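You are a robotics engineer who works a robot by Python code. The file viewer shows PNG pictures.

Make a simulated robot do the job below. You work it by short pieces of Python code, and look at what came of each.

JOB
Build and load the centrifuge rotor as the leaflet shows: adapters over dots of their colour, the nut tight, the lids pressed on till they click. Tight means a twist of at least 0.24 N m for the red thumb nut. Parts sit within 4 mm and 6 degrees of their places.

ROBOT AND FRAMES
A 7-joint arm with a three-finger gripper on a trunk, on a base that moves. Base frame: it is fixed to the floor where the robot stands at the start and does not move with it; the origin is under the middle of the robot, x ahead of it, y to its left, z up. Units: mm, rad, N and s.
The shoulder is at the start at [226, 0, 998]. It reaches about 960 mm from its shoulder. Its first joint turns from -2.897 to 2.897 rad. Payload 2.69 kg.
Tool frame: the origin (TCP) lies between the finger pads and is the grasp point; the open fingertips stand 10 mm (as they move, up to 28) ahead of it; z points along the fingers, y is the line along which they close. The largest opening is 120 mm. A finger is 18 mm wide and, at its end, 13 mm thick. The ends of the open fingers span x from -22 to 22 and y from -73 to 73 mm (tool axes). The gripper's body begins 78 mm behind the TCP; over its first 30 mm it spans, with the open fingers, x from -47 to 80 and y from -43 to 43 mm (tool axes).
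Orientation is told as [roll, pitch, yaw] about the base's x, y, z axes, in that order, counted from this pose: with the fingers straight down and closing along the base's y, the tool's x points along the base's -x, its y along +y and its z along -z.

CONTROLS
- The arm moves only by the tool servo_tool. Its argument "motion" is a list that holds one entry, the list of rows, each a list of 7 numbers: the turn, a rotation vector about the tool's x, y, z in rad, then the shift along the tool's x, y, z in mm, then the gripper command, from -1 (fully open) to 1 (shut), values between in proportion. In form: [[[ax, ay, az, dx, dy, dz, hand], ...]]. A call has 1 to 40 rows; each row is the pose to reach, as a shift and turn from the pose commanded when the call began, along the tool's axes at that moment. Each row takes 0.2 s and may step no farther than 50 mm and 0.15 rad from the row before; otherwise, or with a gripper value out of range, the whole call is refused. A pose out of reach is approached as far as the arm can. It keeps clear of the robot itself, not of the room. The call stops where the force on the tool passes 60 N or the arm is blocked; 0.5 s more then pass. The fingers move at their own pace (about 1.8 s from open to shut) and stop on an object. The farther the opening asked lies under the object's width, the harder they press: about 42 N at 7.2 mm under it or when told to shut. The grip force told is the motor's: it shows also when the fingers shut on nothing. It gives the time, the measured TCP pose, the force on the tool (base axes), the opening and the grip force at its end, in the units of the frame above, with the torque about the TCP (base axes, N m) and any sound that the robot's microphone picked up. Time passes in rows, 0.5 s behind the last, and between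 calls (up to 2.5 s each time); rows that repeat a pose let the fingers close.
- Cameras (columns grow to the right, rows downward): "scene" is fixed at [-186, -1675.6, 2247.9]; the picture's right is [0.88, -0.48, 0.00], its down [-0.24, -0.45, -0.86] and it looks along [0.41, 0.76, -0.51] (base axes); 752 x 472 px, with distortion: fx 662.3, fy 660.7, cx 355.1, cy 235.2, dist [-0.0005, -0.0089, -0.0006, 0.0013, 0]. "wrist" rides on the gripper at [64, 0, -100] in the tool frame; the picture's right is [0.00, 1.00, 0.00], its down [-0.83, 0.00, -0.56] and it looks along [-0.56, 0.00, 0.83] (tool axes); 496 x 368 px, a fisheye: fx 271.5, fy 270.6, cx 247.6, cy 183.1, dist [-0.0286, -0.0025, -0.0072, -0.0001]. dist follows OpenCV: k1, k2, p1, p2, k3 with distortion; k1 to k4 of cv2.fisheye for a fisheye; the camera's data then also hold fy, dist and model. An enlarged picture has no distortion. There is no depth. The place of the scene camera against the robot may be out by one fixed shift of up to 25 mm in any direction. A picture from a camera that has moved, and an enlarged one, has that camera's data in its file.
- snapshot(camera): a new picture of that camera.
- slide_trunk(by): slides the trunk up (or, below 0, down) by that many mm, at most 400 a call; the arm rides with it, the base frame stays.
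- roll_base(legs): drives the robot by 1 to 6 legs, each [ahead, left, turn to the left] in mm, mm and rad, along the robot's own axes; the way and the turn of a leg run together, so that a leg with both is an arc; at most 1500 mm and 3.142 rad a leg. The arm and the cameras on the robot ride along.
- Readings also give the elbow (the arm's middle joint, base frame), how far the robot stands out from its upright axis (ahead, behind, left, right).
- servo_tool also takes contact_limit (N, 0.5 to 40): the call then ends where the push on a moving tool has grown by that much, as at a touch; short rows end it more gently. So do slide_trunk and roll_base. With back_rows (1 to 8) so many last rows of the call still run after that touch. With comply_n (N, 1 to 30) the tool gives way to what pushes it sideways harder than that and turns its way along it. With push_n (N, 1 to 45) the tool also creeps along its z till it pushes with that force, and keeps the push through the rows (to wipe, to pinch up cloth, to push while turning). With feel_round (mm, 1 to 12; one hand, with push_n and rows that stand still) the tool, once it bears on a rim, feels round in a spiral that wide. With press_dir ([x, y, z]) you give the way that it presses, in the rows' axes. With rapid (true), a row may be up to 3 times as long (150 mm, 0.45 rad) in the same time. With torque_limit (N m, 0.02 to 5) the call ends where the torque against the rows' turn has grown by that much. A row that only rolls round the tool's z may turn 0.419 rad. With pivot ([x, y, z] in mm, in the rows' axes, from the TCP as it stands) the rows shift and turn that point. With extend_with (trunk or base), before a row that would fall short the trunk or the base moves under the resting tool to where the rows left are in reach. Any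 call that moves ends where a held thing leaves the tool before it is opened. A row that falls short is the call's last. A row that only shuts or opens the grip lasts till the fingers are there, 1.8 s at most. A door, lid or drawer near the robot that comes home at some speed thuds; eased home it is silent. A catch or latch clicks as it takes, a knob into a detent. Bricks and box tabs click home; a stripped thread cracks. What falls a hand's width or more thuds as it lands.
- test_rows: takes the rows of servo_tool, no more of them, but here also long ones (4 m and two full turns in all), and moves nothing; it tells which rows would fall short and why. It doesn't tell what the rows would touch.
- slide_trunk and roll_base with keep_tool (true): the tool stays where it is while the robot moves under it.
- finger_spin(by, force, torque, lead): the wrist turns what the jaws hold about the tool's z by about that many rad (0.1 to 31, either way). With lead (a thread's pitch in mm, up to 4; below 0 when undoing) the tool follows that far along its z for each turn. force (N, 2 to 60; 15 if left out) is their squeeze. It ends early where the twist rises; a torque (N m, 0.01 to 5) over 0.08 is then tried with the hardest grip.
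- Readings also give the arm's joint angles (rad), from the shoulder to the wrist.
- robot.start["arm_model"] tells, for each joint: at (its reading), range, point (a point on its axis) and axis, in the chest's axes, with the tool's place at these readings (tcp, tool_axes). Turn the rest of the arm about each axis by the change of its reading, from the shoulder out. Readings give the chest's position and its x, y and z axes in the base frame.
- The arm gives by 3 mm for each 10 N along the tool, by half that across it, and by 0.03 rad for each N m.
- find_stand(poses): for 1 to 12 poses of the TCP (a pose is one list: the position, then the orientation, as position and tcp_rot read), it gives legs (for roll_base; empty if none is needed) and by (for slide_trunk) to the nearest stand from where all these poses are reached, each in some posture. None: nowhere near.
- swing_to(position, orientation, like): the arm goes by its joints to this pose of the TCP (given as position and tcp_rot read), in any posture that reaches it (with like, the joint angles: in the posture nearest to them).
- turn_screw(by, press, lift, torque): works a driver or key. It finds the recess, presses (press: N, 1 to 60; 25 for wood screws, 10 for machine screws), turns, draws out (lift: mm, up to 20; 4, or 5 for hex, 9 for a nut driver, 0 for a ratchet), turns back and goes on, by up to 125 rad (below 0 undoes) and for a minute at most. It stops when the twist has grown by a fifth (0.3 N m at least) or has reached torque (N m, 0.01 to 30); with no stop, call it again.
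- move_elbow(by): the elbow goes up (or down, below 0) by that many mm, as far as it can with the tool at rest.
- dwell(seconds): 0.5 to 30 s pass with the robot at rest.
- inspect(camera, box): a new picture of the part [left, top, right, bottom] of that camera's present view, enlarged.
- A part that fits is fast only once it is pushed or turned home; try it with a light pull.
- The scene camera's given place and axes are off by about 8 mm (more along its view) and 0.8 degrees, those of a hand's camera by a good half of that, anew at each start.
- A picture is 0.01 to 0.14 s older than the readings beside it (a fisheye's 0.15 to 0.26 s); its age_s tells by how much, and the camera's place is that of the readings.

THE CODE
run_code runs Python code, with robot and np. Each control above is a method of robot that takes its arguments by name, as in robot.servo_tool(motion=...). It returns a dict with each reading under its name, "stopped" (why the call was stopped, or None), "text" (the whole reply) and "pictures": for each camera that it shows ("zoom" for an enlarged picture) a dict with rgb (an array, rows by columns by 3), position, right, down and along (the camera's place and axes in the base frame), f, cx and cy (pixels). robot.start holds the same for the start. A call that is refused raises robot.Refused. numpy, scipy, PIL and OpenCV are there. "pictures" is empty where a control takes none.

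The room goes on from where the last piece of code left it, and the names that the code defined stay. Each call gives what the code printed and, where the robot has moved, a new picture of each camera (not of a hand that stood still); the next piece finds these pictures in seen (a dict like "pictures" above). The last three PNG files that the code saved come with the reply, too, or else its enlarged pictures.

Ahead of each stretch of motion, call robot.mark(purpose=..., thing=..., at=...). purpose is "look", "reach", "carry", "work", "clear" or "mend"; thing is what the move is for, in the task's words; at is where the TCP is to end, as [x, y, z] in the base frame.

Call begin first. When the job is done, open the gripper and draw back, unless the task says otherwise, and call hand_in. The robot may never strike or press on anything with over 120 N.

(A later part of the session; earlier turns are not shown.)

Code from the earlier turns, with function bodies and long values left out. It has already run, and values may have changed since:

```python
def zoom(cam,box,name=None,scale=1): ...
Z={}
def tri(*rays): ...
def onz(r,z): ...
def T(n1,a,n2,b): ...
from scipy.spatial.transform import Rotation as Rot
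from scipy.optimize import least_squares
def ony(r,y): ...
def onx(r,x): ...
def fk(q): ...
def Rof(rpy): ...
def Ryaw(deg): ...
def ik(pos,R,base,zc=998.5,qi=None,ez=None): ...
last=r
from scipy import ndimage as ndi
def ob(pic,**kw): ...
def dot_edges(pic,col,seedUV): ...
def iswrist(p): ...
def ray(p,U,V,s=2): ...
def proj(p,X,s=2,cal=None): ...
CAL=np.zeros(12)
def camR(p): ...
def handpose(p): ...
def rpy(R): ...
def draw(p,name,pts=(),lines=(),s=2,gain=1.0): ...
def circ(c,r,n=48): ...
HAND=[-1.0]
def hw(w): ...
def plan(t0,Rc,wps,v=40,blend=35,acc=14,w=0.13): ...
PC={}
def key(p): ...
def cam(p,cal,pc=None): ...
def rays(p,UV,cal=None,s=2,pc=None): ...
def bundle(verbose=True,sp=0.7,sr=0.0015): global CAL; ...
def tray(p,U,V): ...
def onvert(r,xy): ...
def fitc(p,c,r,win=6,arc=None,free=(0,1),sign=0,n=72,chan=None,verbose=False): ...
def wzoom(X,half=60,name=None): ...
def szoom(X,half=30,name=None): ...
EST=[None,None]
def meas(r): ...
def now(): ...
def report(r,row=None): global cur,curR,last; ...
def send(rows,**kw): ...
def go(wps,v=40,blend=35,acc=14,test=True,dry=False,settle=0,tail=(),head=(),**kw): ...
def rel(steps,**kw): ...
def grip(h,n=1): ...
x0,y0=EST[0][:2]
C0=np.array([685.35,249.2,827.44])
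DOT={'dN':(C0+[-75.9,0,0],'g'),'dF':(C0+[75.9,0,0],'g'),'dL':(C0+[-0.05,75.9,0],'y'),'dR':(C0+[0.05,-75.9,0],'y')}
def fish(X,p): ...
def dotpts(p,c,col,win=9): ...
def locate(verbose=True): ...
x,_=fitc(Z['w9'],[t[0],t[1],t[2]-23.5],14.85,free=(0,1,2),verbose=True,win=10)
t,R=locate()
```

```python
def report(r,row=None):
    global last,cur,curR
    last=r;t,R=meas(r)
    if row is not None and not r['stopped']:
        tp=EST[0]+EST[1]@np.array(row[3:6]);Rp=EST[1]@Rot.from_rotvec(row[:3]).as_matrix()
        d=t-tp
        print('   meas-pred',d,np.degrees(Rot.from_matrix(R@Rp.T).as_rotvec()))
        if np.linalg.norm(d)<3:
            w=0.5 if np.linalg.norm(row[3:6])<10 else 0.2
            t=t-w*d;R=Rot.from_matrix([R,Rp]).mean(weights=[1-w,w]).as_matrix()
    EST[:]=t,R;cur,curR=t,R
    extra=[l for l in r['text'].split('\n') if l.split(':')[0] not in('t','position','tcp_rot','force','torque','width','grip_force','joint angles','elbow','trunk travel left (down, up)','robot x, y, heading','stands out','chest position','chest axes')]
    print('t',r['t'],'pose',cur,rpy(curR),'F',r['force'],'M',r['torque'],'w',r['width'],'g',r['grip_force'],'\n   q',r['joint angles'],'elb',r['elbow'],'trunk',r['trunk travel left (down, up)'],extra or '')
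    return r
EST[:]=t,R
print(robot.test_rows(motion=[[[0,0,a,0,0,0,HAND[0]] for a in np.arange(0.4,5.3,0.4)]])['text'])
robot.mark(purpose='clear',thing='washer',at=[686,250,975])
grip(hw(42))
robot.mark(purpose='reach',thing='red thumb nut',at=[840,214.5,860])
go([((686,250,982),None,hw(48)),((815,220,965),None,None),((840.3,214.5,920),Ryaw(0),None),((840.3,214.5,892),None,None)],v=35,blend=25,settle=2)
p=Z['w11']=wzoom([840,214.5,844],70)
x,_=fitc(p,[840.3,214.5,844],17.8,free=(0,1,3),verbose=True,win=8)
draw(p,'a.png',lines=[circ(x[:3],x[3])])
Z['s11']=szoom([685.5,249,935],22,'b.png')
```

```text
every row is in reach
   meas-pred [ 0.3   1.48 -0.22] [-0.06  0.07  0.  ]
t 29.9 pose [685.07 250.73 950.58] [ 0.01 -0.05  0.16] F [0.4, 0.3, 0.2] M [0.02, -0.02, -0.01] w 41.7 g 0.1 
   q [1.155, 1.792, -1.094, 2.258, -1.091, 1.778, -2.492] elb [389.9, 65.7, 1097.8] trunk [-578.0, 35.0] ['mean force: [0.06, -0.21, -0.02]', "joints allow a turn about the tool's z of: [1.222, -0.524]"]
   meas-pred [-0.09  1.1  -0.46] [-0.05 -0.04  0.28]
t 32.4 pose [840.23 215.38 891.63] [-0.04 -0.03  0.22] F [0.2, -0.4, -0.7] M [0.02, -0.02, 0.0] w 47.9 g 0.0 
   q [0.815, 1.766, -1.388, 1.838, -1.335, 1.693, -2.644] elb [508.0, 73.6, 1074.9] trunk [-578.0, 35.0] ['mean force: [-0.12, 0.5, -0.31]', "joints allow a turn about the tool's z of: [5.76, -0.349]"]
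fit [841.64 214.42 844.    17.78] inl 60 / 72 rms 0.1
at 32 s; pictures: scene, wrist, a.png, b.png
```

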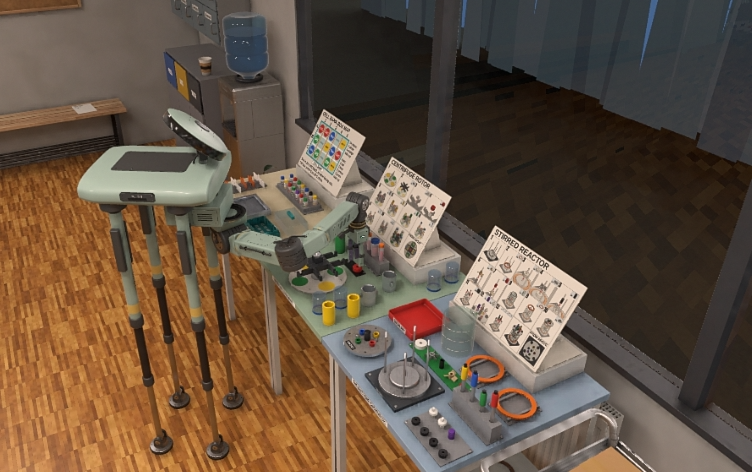

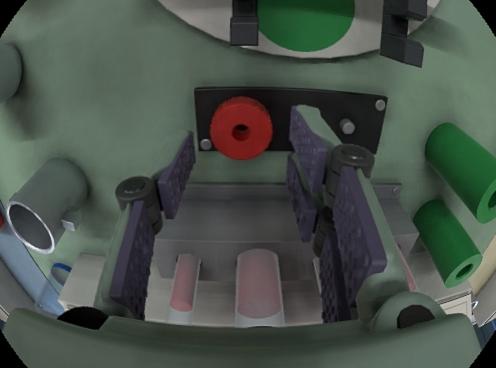

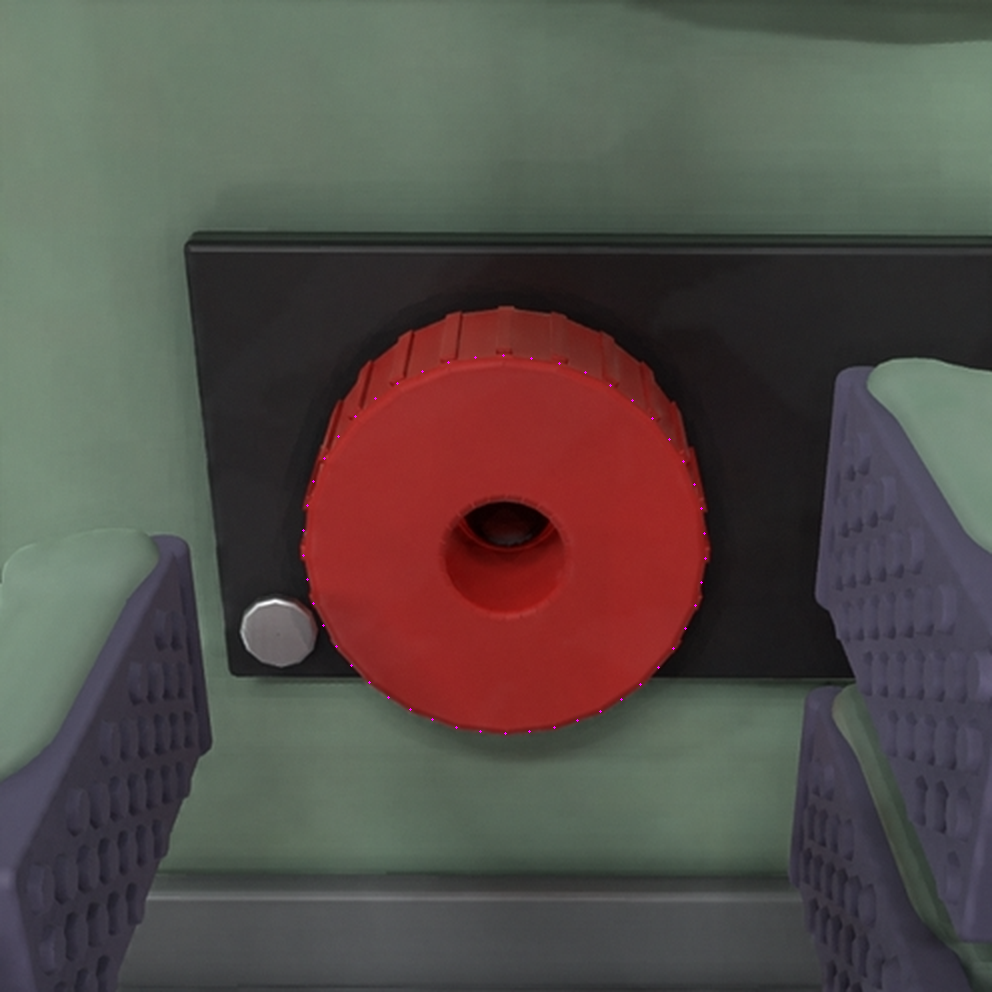

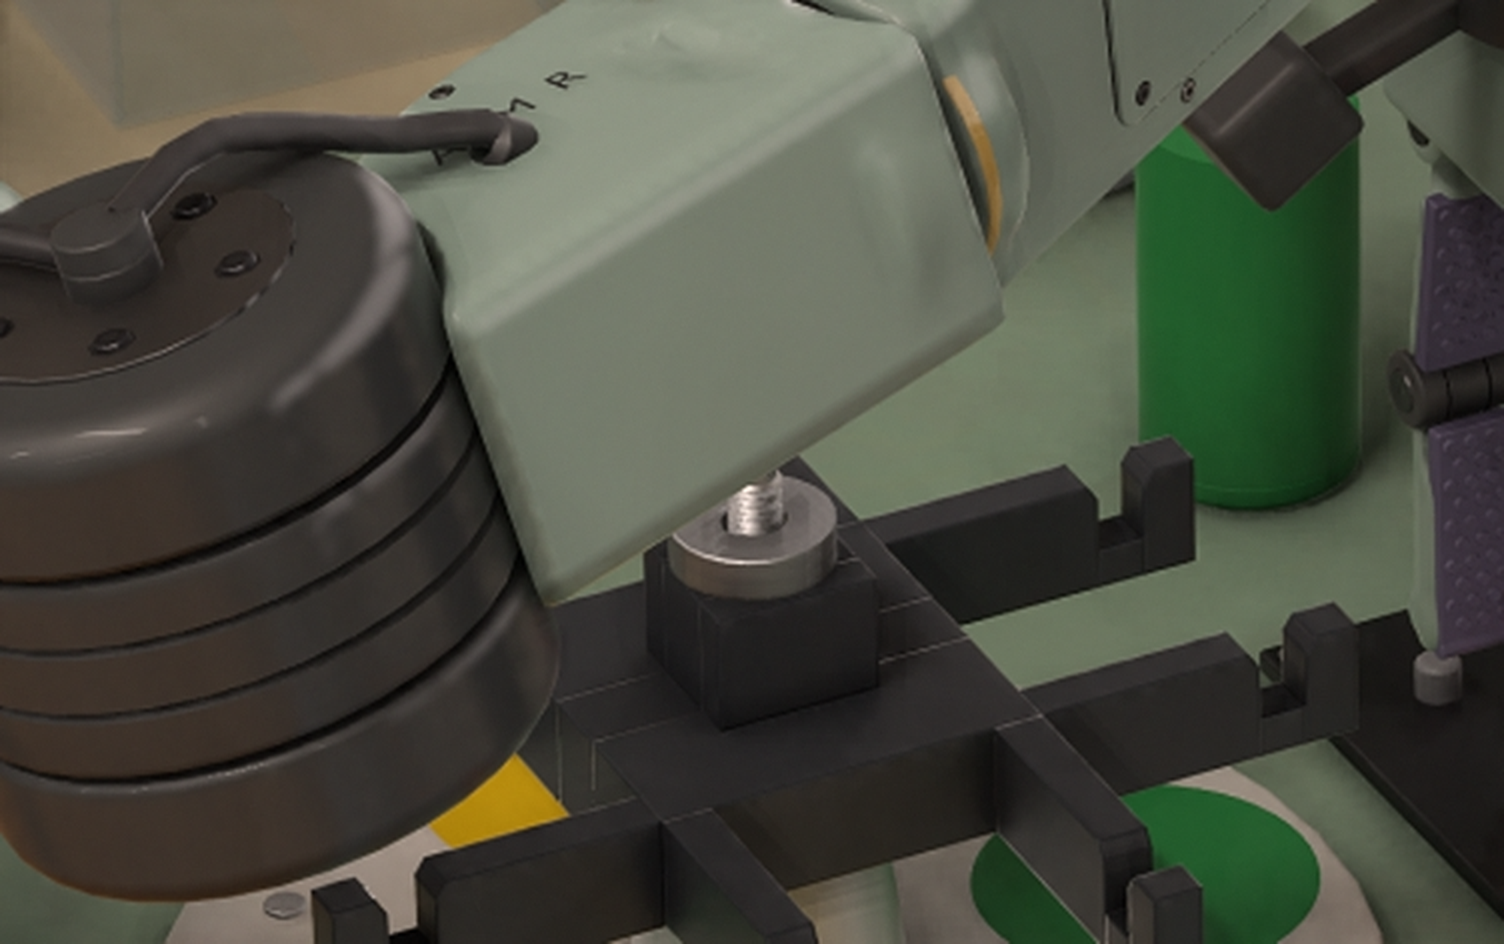

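```python
th,Rh=handpose(Z['w11']);print(th,EST[0])
tgt=np.r_[x[:2]-th[:2]+EST[0][:2]-[0.4,0],859.5];print(tgt)
robot.mark(purpose='reach',thing='red thumb nut',at=list(map(float,tgt)))
go([(tgt,Ryaw(0),hw(46))],v=15,acc=6,settle=1,tail=[1])
p=Z['w12']=wzoom([840.6,214.5,844],80)
x,_=fitc(p,[tgt[0],tgt[1],844],17.8,free=(0,1,3),verbose=True,win=8)
print(handpose(p)[0])
draw(p,'a.png',lines=[circ(x[:3],x[3])])
```

```text
[840.82 215.29 891.08] [840.23 215.38 891.63]
[840.65 214.5  859.5 ]
   meas-pred [ 0.12 -0.18  1.38] [-0.1   0.08 -0.29]
t 34.6 pose [840.75 214.36 860.6 ] [-0.08  0.06 -0.23] F [0.0, 0.2, 0.7] M [-0.01, 0.02, -0.01] w 35.0 g 41.8 
   q [0.817, 1.728, -1.436, 1.859, -1.382, 1.655, -2.63] elb [508.4, 70.0, 1062.0] trunk [-578.0, 35.0] ['mean force: [-0.18, 0.1, 0.06]', "joints allow a turn about the tool's z of: [5.76, -0.349]"]
fit [842.6  214.43 844.    18.34] inl 51 / 72 rms 0.11
[841.34 214.44 861.56]
at 35 s; pictures: scene, wrist, a.png
```

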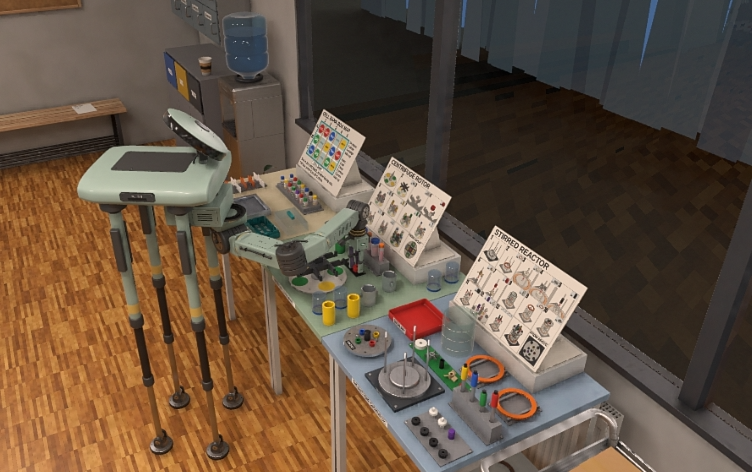

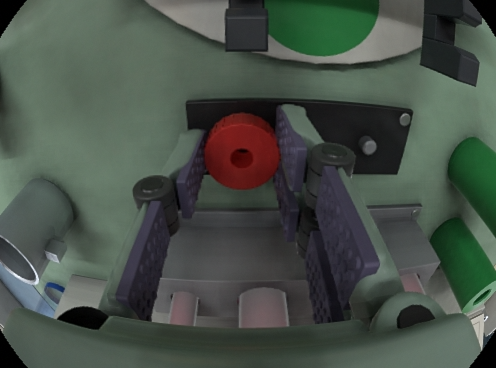

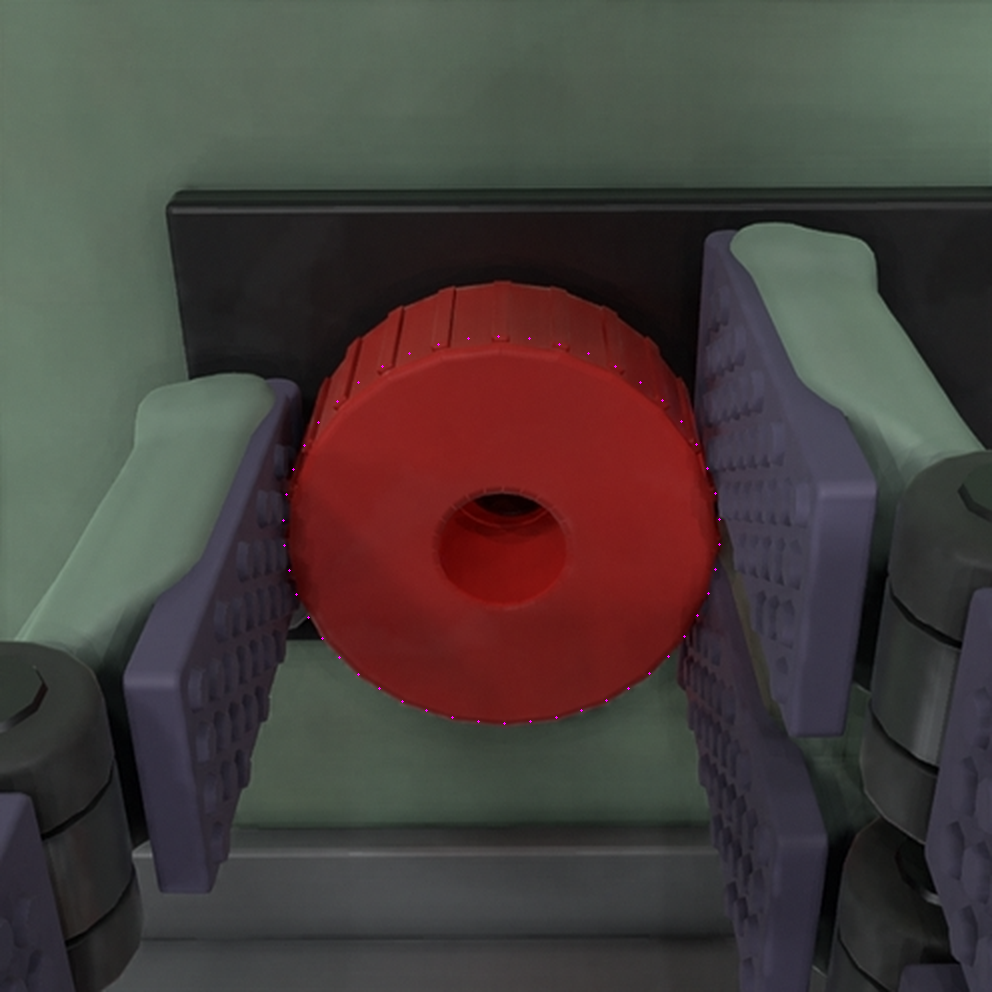

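```python
robot.mark(purpose='carry',thing='red thumb nut',at=[685.3,249.3,981])
x0,y0=EST[0][:2]
go([((x0,y0,885),None,None),((830,217,965),None,None),((740,238,996),None,None),((685.3,249.6,994),Ryaw(0),None),((685.3,249.6,981),None,None)],v=35,blend=25,settle=2)
t,R=locate();print(t,rpy(R))
Z['w13']=zoom('wrist',[160,60,330,230])
Z['s13']=szoom([685.5,249,945],22)
x,_=fitc(Z['w13'],[t[0],t[1],t[2]-15.5],17.9,free=(0,1,2),verbose=True,win=8,arc=[(-110,110)])
xh,_=fitc(Z['w13'],x[:3],5.5,free=(0,1,3),verbose=True,win=5)
draw(Z['w13'],'a.png',lines=[circ(x[:3],x[3]),circ(xh[:3],xh[3])]);draw(Z['s13'],'b.png',lines=[circ(x[:3],x[3]),circ(x[:3]-[0,0,15],x[3]),circ([685.5,249.25,930],5)])
```

```text
meas-pred [-0.88 -0.14 -0.01] [ 0.34 -0.1   0.22]
t 37.3 pose [684.6  249.49 980.99] [ 0.27 -0.08  0.17] F [0.1, 0.1, -0.1] M [0.01, 0.0, -0.01] w 35.0 g 42.1 
   q [1.15, 1.822, -1.035, 2.204, -1.033, 1.82, -2.505] elb [388.5, 63.0, 1105.7] trunk [-578.0, 35.0] ['mean force: [-0.21, 0.12, -0.51]', "joints allow a turn about the tool's z of: [1.047, -0.524]"]
locate [('dN', 61), ('dL', 40), ('dR', 46)] [-0.37  0.04  0.02] [-0.79  0.32 -1.35] rms 0.04
[684.65 249.   980.67] [ 0.3  -0.13  0.13]
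fit [685.18 249.21 964.82  17.9 ] inl 40 / 44 rms 0.1
fit [685.55 249.13 964.82   5.31] inl 69 / 72 rms 0.06
at 37 s; pictures: scene, wrist, a.png, b.png
```

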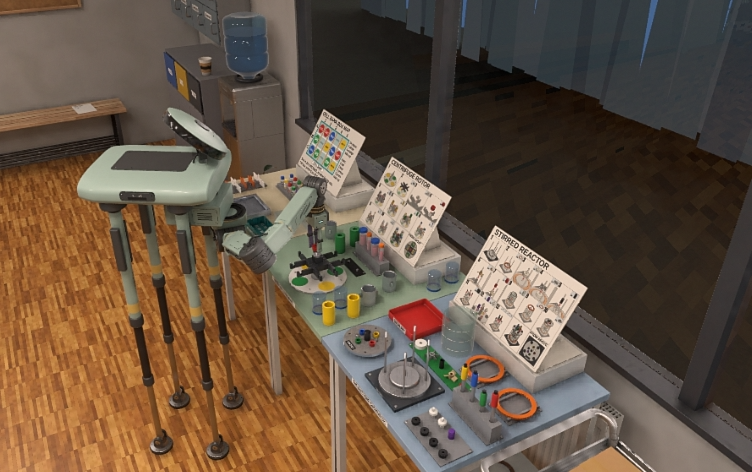

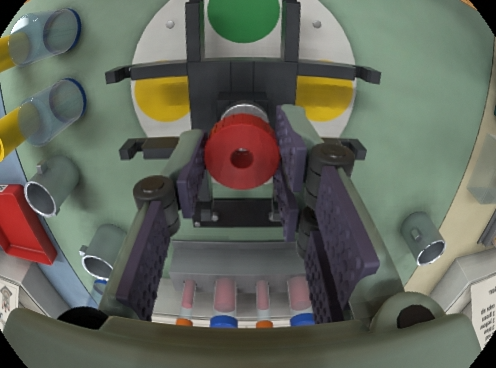

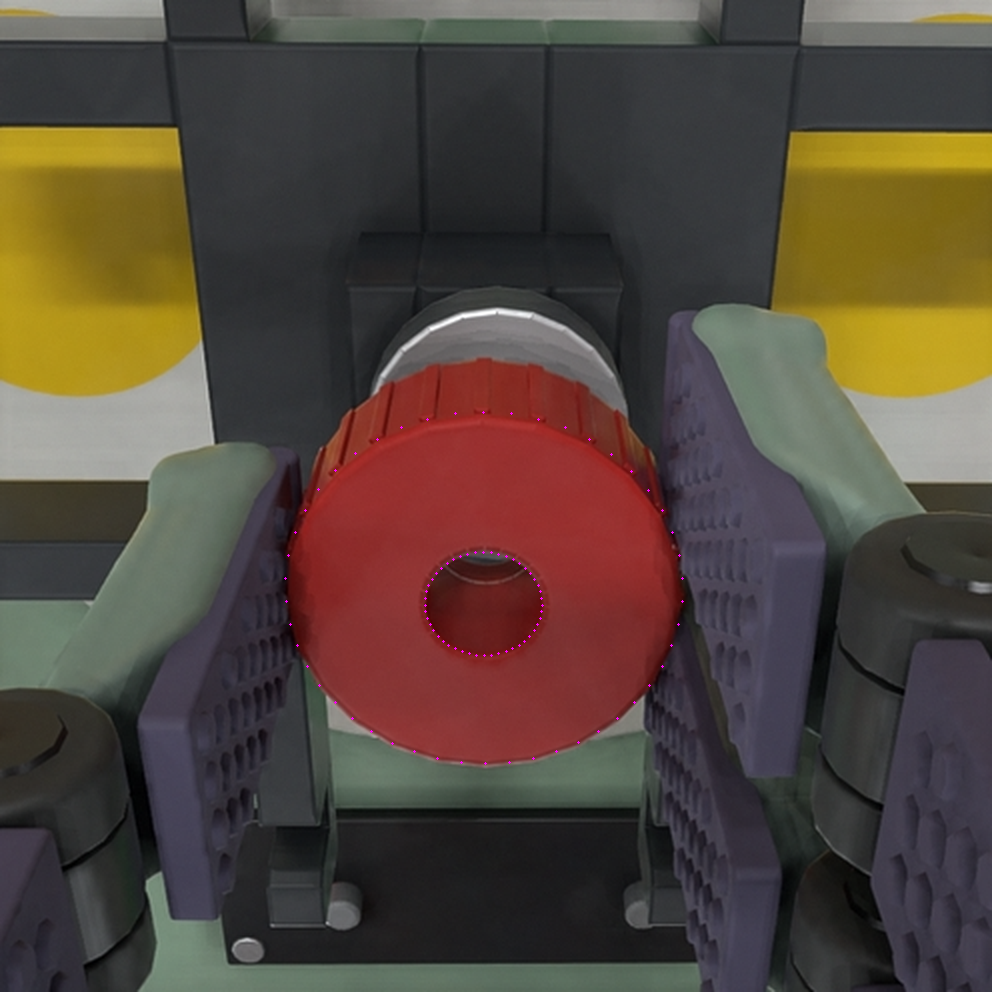

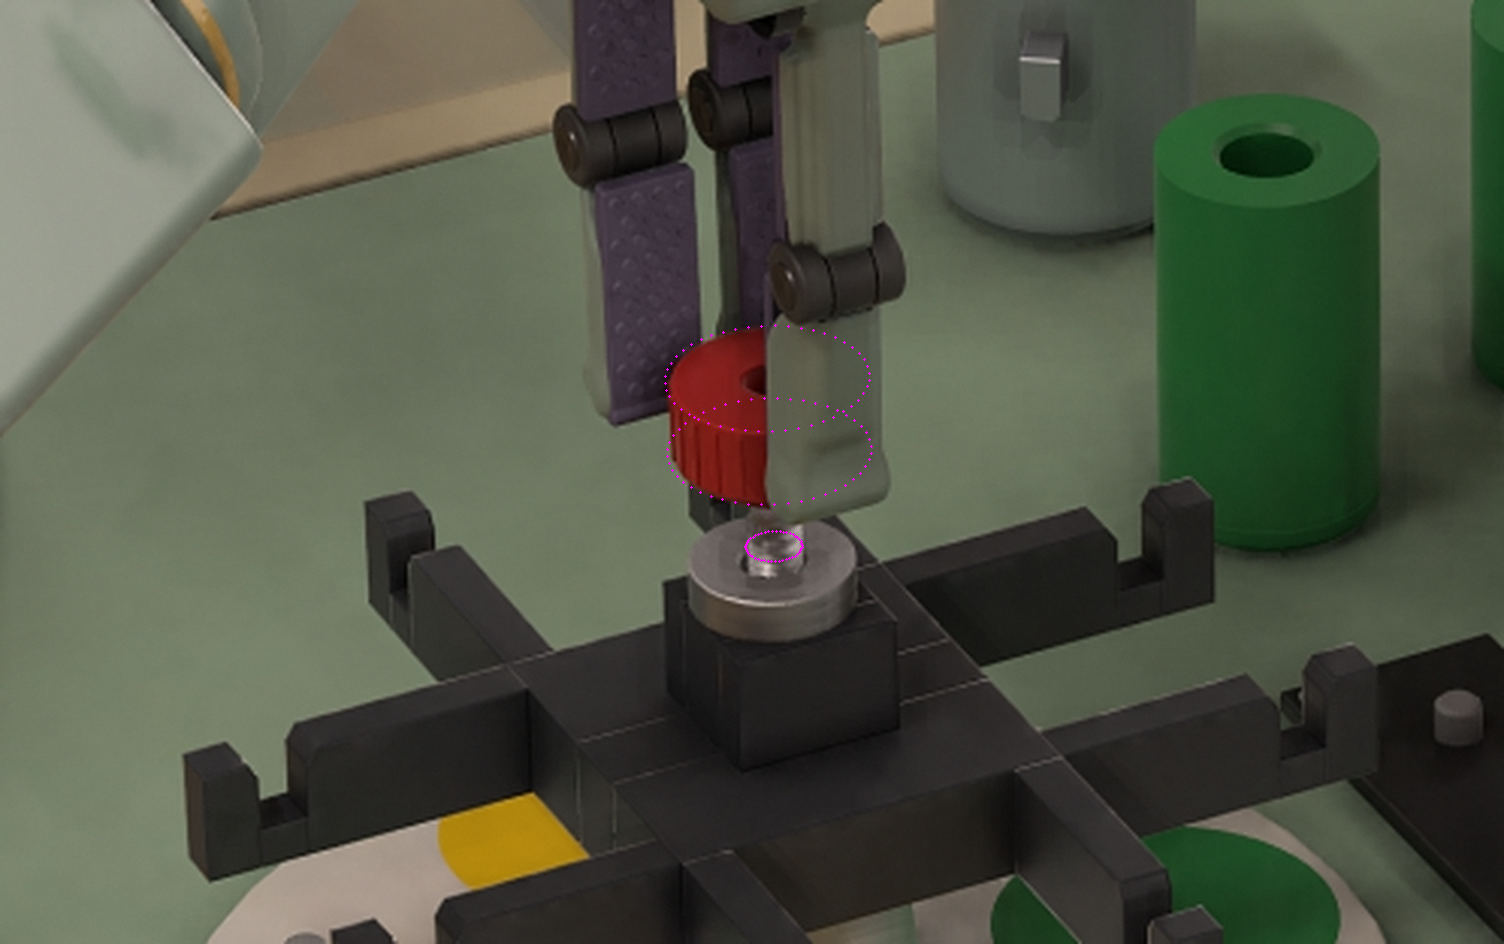

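```python
EST[:]=t,R
robot.mark(purpose='carry',thing='red thumb nut',at=[684.8,249.1,970])
rel([((0,0.1,-z),None) for z in (3,5,7,9,11,13,15,17,19)],contact_limit=5)
t,R=locate();print(t,rpy(R))
Z['s14']=szoom([685.5,249,945],22,'b.png')
```

```text
t 39.2 pose [683.78 249.32 969.71] [0.4  0.09 0.25] F [-2.3, 2.1, 0.4] M [-0.02, -0.01, -0.02] w 35.0 g 42.0 
   q [1.15, 1.806, -1.058, 2.222, -1.054, 1.81, -2.503] elb [390.6, 63.8, 1100.5] trunk [-578.0, 35.0] ["joints allow a turn about the tool's z of: [1.222, -0.524]", "stopped in row 7: the force on the tool changed by as much as was asked; the commanded pose now lies on the row's line, as far along as the tool got"]
locate [('dN', 61), ('dF', 20), ('dL', 40), ('dR', 46)] [-0.41 -0.56 -0.12] [-0.71  0.08  0.78] rms 0.04
[684.04 249.36 969.5 ] [0.3  0.08 0.26]
at 39 s; pictures: scene, wrist, b.png
```

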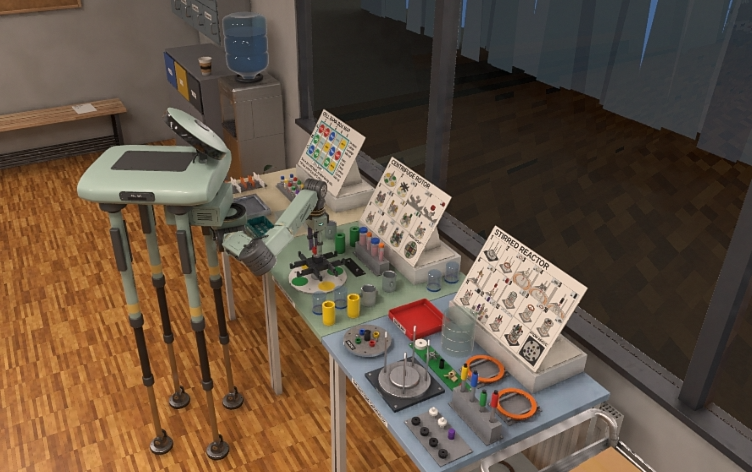

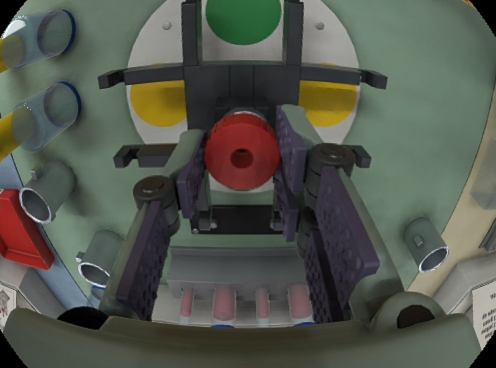

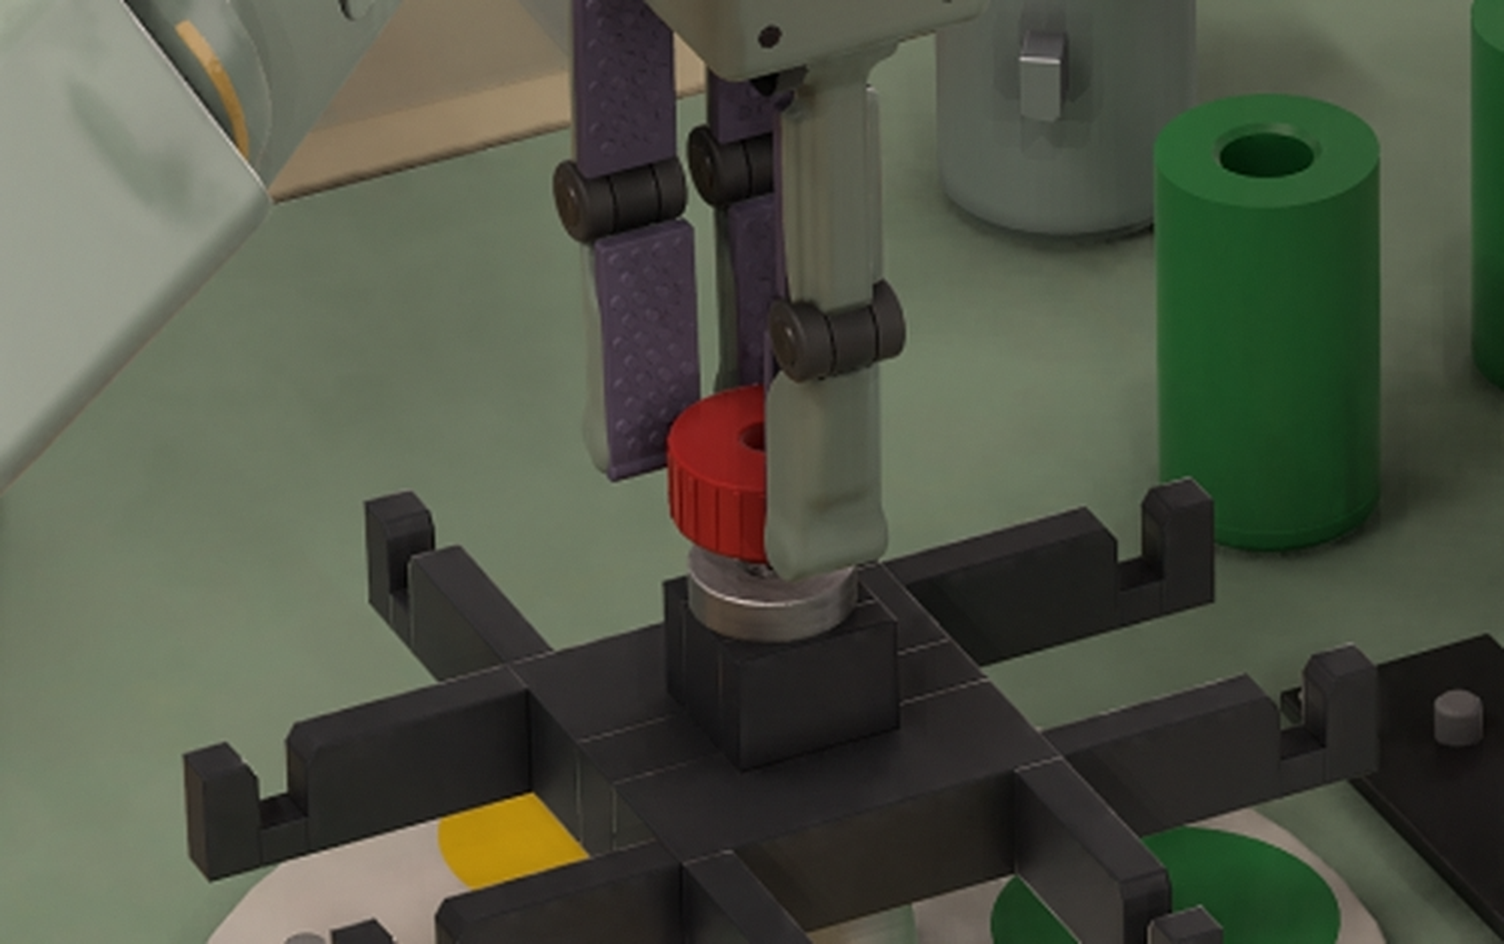

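```python
EST[:]=t,R;t14=t.copy()
robot.mark(purpose='work',thing='red thumb nut',at=[685,249.3,967])
angs=[0.15,0.4]+list(np.arange(0.8,4.9,0.4))+[5.0]
rows=[[0,0,float(a),0,0,0,1.0] for a in angs]
r=robot.servo_tool(motion=[rows],push_n=4,torque_limit=0.25,pivot=[-0.7,0,0]);report(r);print(r['text'])
t,R=locate();print(t,rpy(R))
Z['s15']=szoom([685.5,249,945],22,'b.png')
```

```text
t 42.1 pose [686.73 249.75 967.65] [ -0.18   0.17 165.12] F [-0.1, 1.6, 0.3] M [-0.02, 0.06, 0.04] w 35.0 g 41.5 
   q [1.297, 2.089, -1.161, 2.224, -0.92, 1.539, 0.733] elb [352.7, 110.6, 1193.4] trunk [-578.0, 35.0] ["joints allow a turn about the tool's z of: [0.0, -4.014]", 'stops so far: 1', "stopped in row 11: the arm was blocked (arm near the robot's body); the commanded pose is now the measured one"]
t: 42.1
position: [686.4, 250.9, 967.2]
tcp_rot: [-0.003, 0.003, 2.883]
force: [-0.1, 1.6, 0.3]
torque: [-0.02, 0.06, 0.04]
width: 35.0
grip_force: 41.5
joint angles: [1.297, 2.089, -1.161, 2.224, -0.92, 1.539, 0.733]
elbow: [352.7, 110.6, 1193.4]
joints allow a turn about the tool's z of: [0.0, -4.014]
trunk travel left (down, up): [-578.0, 35.0]
robot x, y, heading: [212.1, 533.0, -0.554]
stands out: [636.0, 306.0, 306.0, 359.0]
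chest position: [321.7, 464.1, 1001.0]
chest axes: [[0.8502, -0.5265, 0.0001], [0.5265, 0.8502, -0.0001], [0.0, 0.0001, 1.0]]
stops so far: 1
stopped in row 11: the arm was blocked (arm near the robot's body); the commanded pose is now the measured one
locate [('dN', 11), ('dF', 56), ('dL', 30), ('dR', 52)] [-0.62 -0.1   0.52] [-0.75  0.73 -6.45] rms 0.03
[686.47 248.83 968.66] [ -0.14   0.15 164.69]
at 42 s; pictures: scene, wrist, b.png
```

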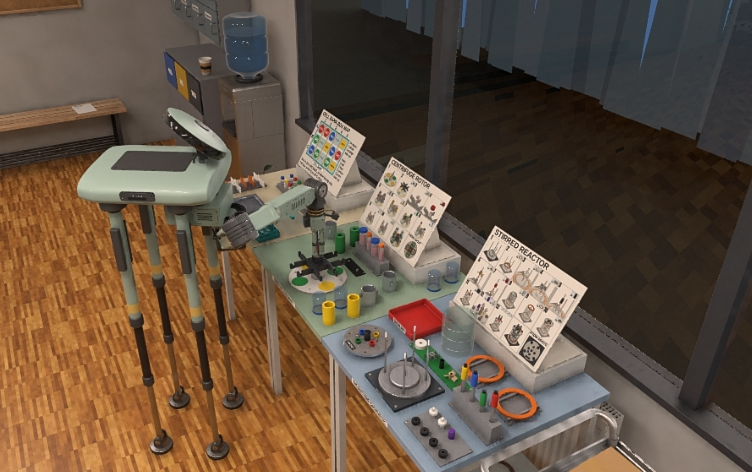

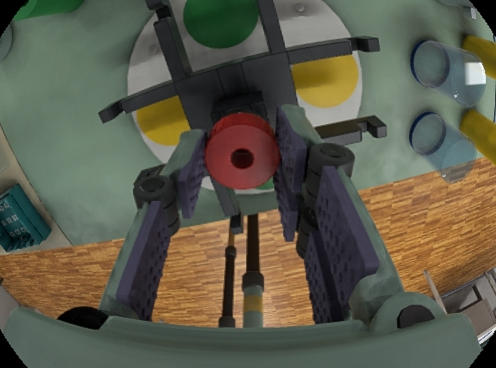

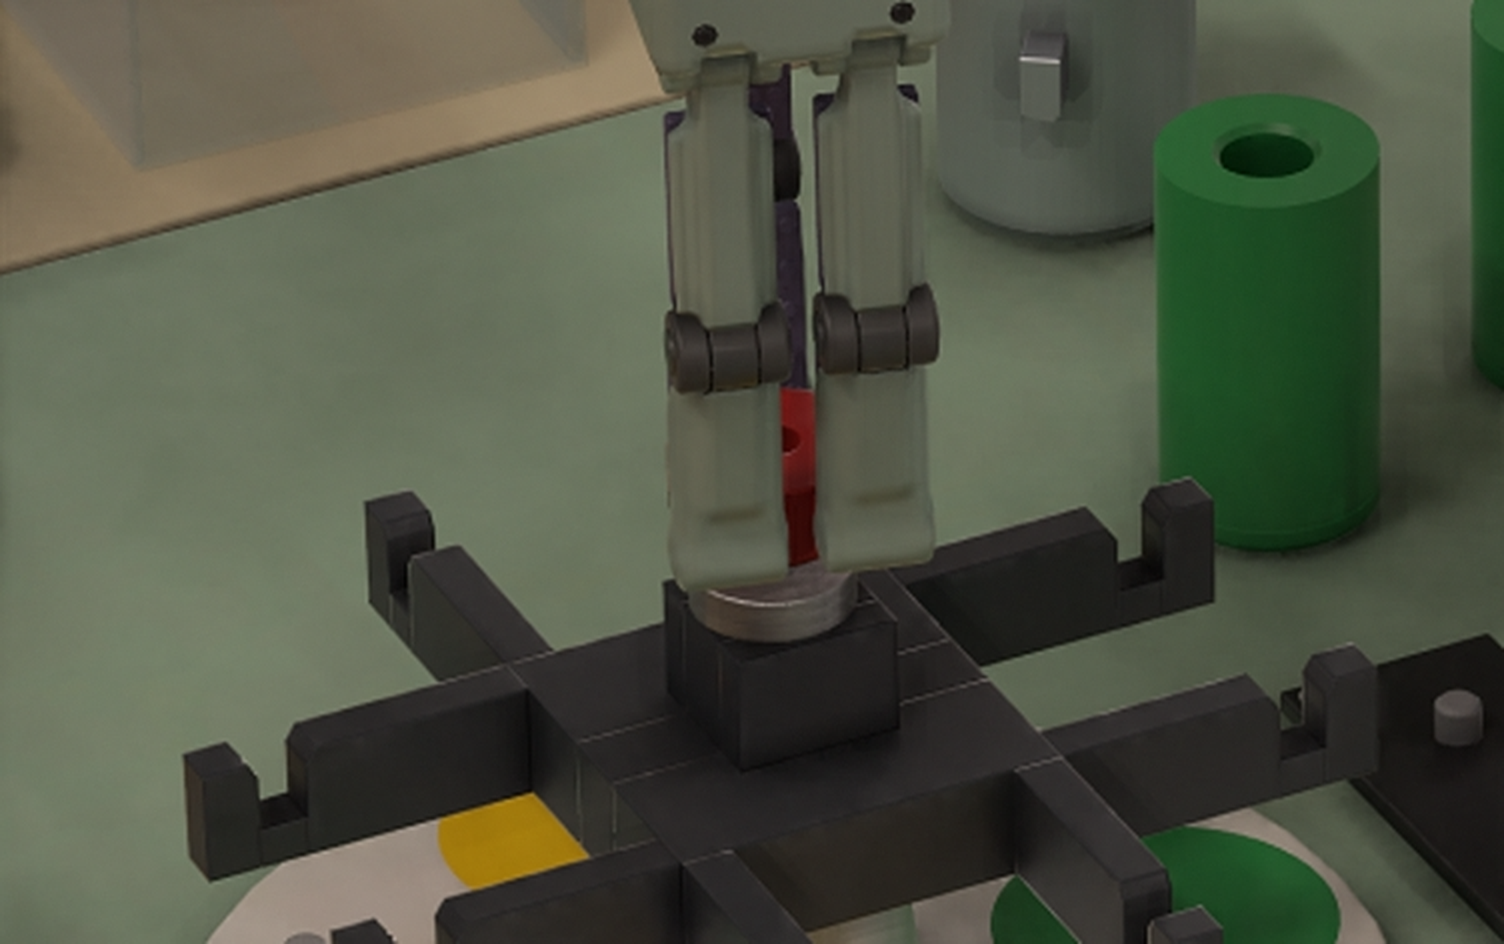

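```python
EST[:]=t,R
robot.mark(purpose='work',thing='red thumb nut',at=[686,249.3,963.5])
r=robot.finger_spin(by=31,force=15,torque=0.35,lead=1.5);report(r)
HAND[0]=hw(r['width'])
t,R=locate();print(t,rpy(R))
Z['s16']=szoom([685.5,249,945],22,'b.png')
```

```text
t 107.0 pose [685.58 249.68 967.77] [  1.01  -0.21 -61.07] F [0.3, 0.3, 0.7] M [-0.01, -0.02, -0.01] w 51.8 g 0.0 
   q [1.031, 1.592, -0.956, 2.238, -1.15, 2.009, -1.319] elb [429.8, 54.1, 1032.2] trunk [-582.0, 31.0] ['mean force: [-0.04, 0.05, 0.17]', 'stops so far: 1', 'fingers rolled: 10.245', 'strokes: 6']
locate [('dN', 54), ('dF', 5), ('dL', 23), ('dR', 19)] [-1.97 -2.06 -1.25] [-1.26 -0.24 -1.27] rms 0.06
[685.25 248.62 967.37] [  1.02  -0.25 -61.19]
at 107 s; pictures: scene, wrist, b.png
```

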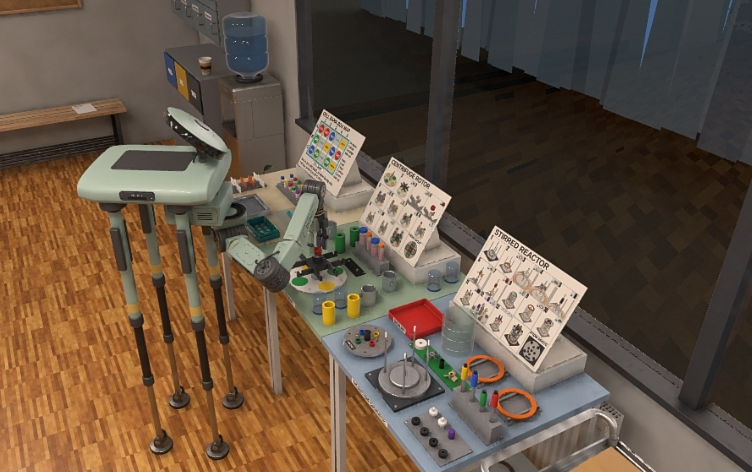

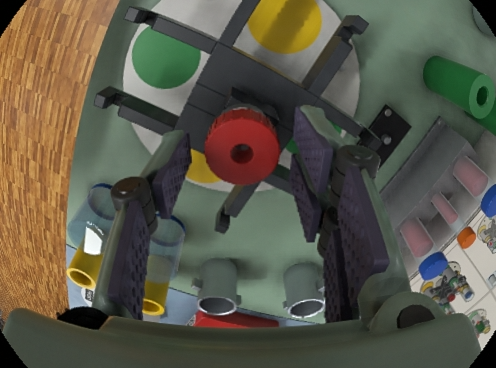

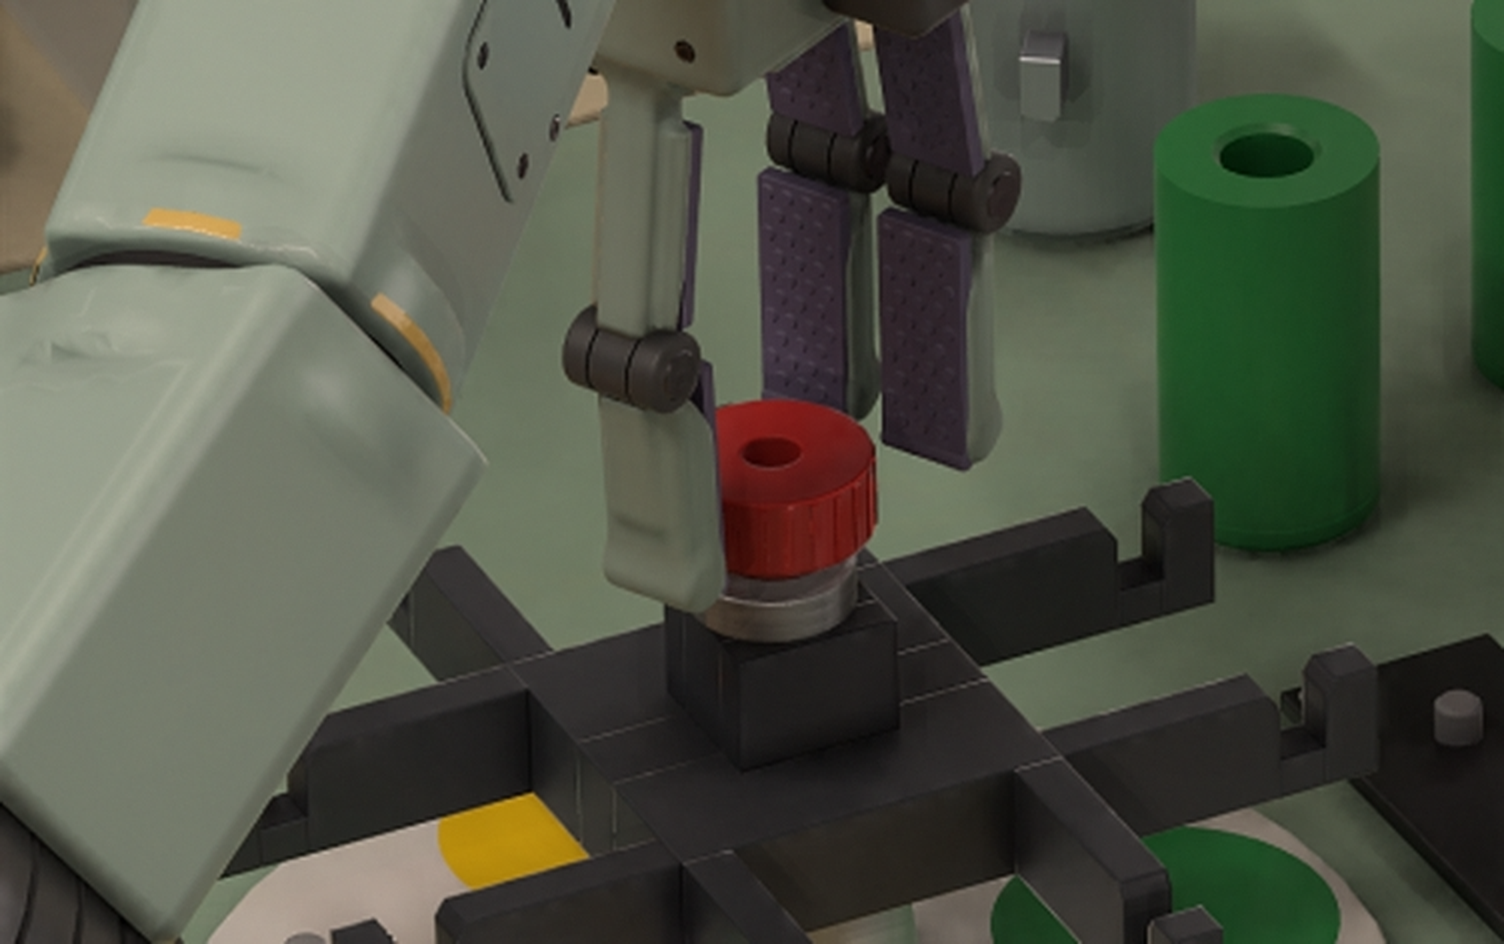

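```python
print(last['text'])
x,_=fitc(Z['s16'],[685.55,249.25,951],5.4,free=(2,),verbose=True,win=5)
Z['w16']=wzoom([685.5,249.2,951],70)
xw,_=fitc(Z['w16'],[685.55,249.25,x[2]],5.3,free=(0,1,3),verbose=True,win=6)
draw(Z['w16'],'a.png',lines=[circ(xw[:3],xw[3])])
xs,_=fitc(Z['s_base'],[839.85,214.5,844],5.4,free=(2,),verbose=True,win=5)
xs,_=fitc(Z['s13'],[685.55,249.25,927],14.85,free=(2,),verbose=True,win=5,arc=[(150,330)])
```

```text
t: 107.0
position: [683.9, 248.5, 967.0]
tcp_rot: [0.017, -0.004, -1.065]
force: [0.3, 0.3, 0.7]
mean force: [-0.04, 0.05, 0.17]
torque: [-0.01, -0.02, -0.01]
width: 51.8
grip_force: 0.0
joint angles: [1.031, 1.592, -0.956, 2.238, -1.15, 2.009, -1.319]
elbow: [429.8, 54.1, 1032.2]
trunk travel left (down, up): [-582.0, 31.0]
robot x, y, heading: [212.1, 533.1, -0.554]
stands out: [597.0, 306.0, 306.0, 366.0]
chest position: [321.2, 465.0, 1003.3]
chest axes: [[0.8503, -0.5263, 0.0], [0.5263, 0.8503, 0.0], [0.0, 0.0, 1.0]]
stops so far: 1
fingers rolled: 10.245
strokes: 6
fit [685.55 249.25 949.86   5.4 ] inl 47 / 72 rms 0.2
fit [685.22 249.33 949.86   5.58] inl 54 / 72 rms 0.11
fit [839.85 214.5  844.01   5.4 ] inl 59 / 72 rms 0.25
fit [685.55 249.25 926.8   14.85] inl 21 / 36 rms 0.21
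at 107 s; pictures: a.png
```

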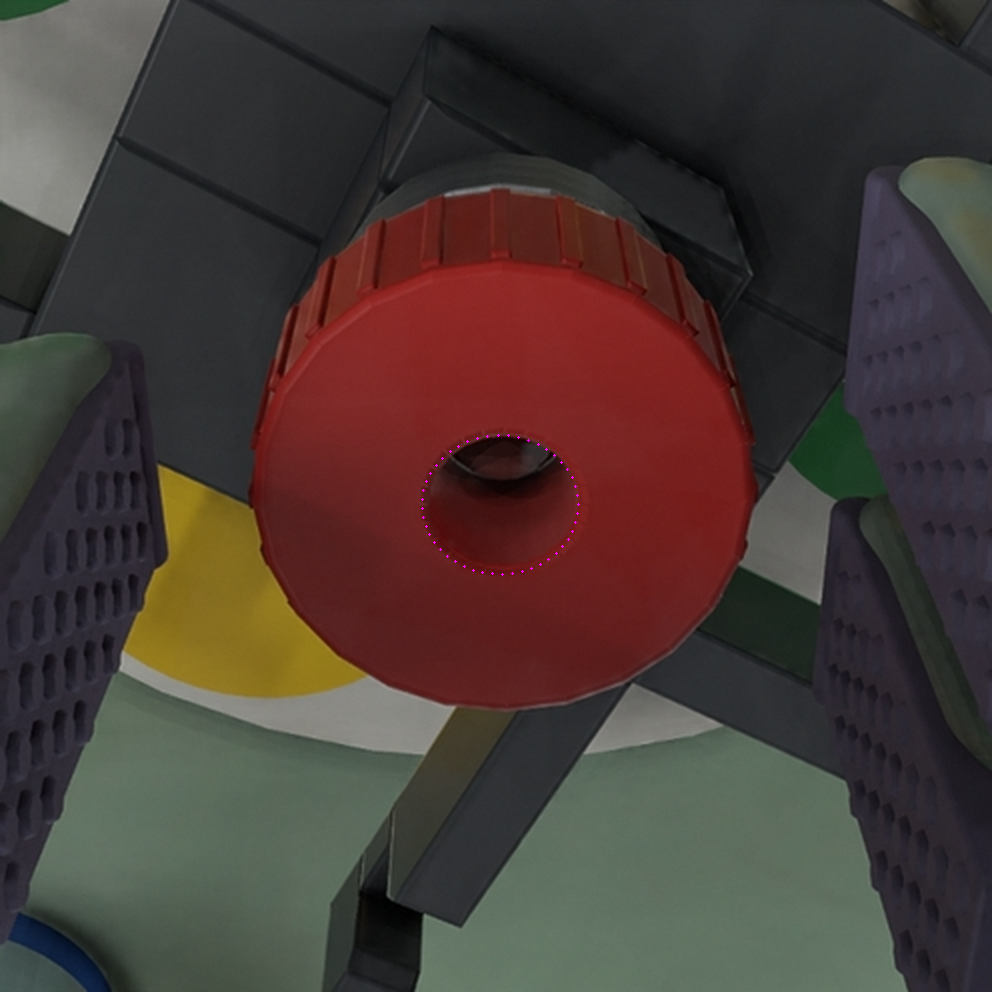

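```python
robot.mark(purpose='work',thing='red thumb nut',at=[685.5,249,964.5])
r=robot.finger_spin(by=20,force=15,torque=0.35,lead=1.5);report(r);print(r['text'])
HAND[0]=hw(r['width'])
t,R=locate();print(t,rpy(R))
Z['s17']=szoom([685.5,249,945],22,'b.png')
```

```text
t 166.0 pose [684.47 249.3  965.49] [  1.39  -0.99 -10.63] F [0.3, 0.6, -0.5] M [0.0, 0.03, 0.0] w 51.4 g 0.1 
   q [1.035, 1.573, -0.955, 2.243, -1.154, 2.009, -2.199] elb [428.7, 51.3, 1023.6] trunk [-581.0, 32.0] ['mean force: [-0.12, 0.19, -0.05]', 'stops so far: 1', 'fingers rolled: 10.647', 'strokes: 6']
t: 166.0
position: [684.8, 249.7, 966.0]
tcp_rot: [0.024, -0.017, -0.184]
force: [0.3, 0.6, -0.5]
mean force: [-0.12, 0.19, -0.05]
torque: [0.0, 0.03, 0.0]
width: 51.4
grip_force: 0.1
joint angles: [1.035, 1.573, -0.955, 2.243, -1.154, 2.009, -2.199]
elbow: [428.7, 51.3, 1023.6]
trunk travel left (down, up): [-581.0, 32.0]
robot x, y, heading: [212.1, 533.1, -0.554]
stands out: [598.0, 306.0, 306.0, 368.0]
chest position: [320.1, 465.3, 1004.6]
chest axes: [[0.8503, -0.5263, 0.0], [0.5263, 0.8503, 0.0], [0.0, 0.0, 1.0]]
stops so far: 1
fingers rolled: 10.647
strokes: 6
locate [('dN', 55), ('dF', 27), ('dL', 45), ('dR', 32)] [ 0.36 -0.09  0.4 ] [ 0.79 -0.52 -1.73] rms 0.16
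[684.53 248.77 965.4 ] [  1.45  -1.02 -10.83]
at 166 s; pictures: scene, wrist, b.png
```

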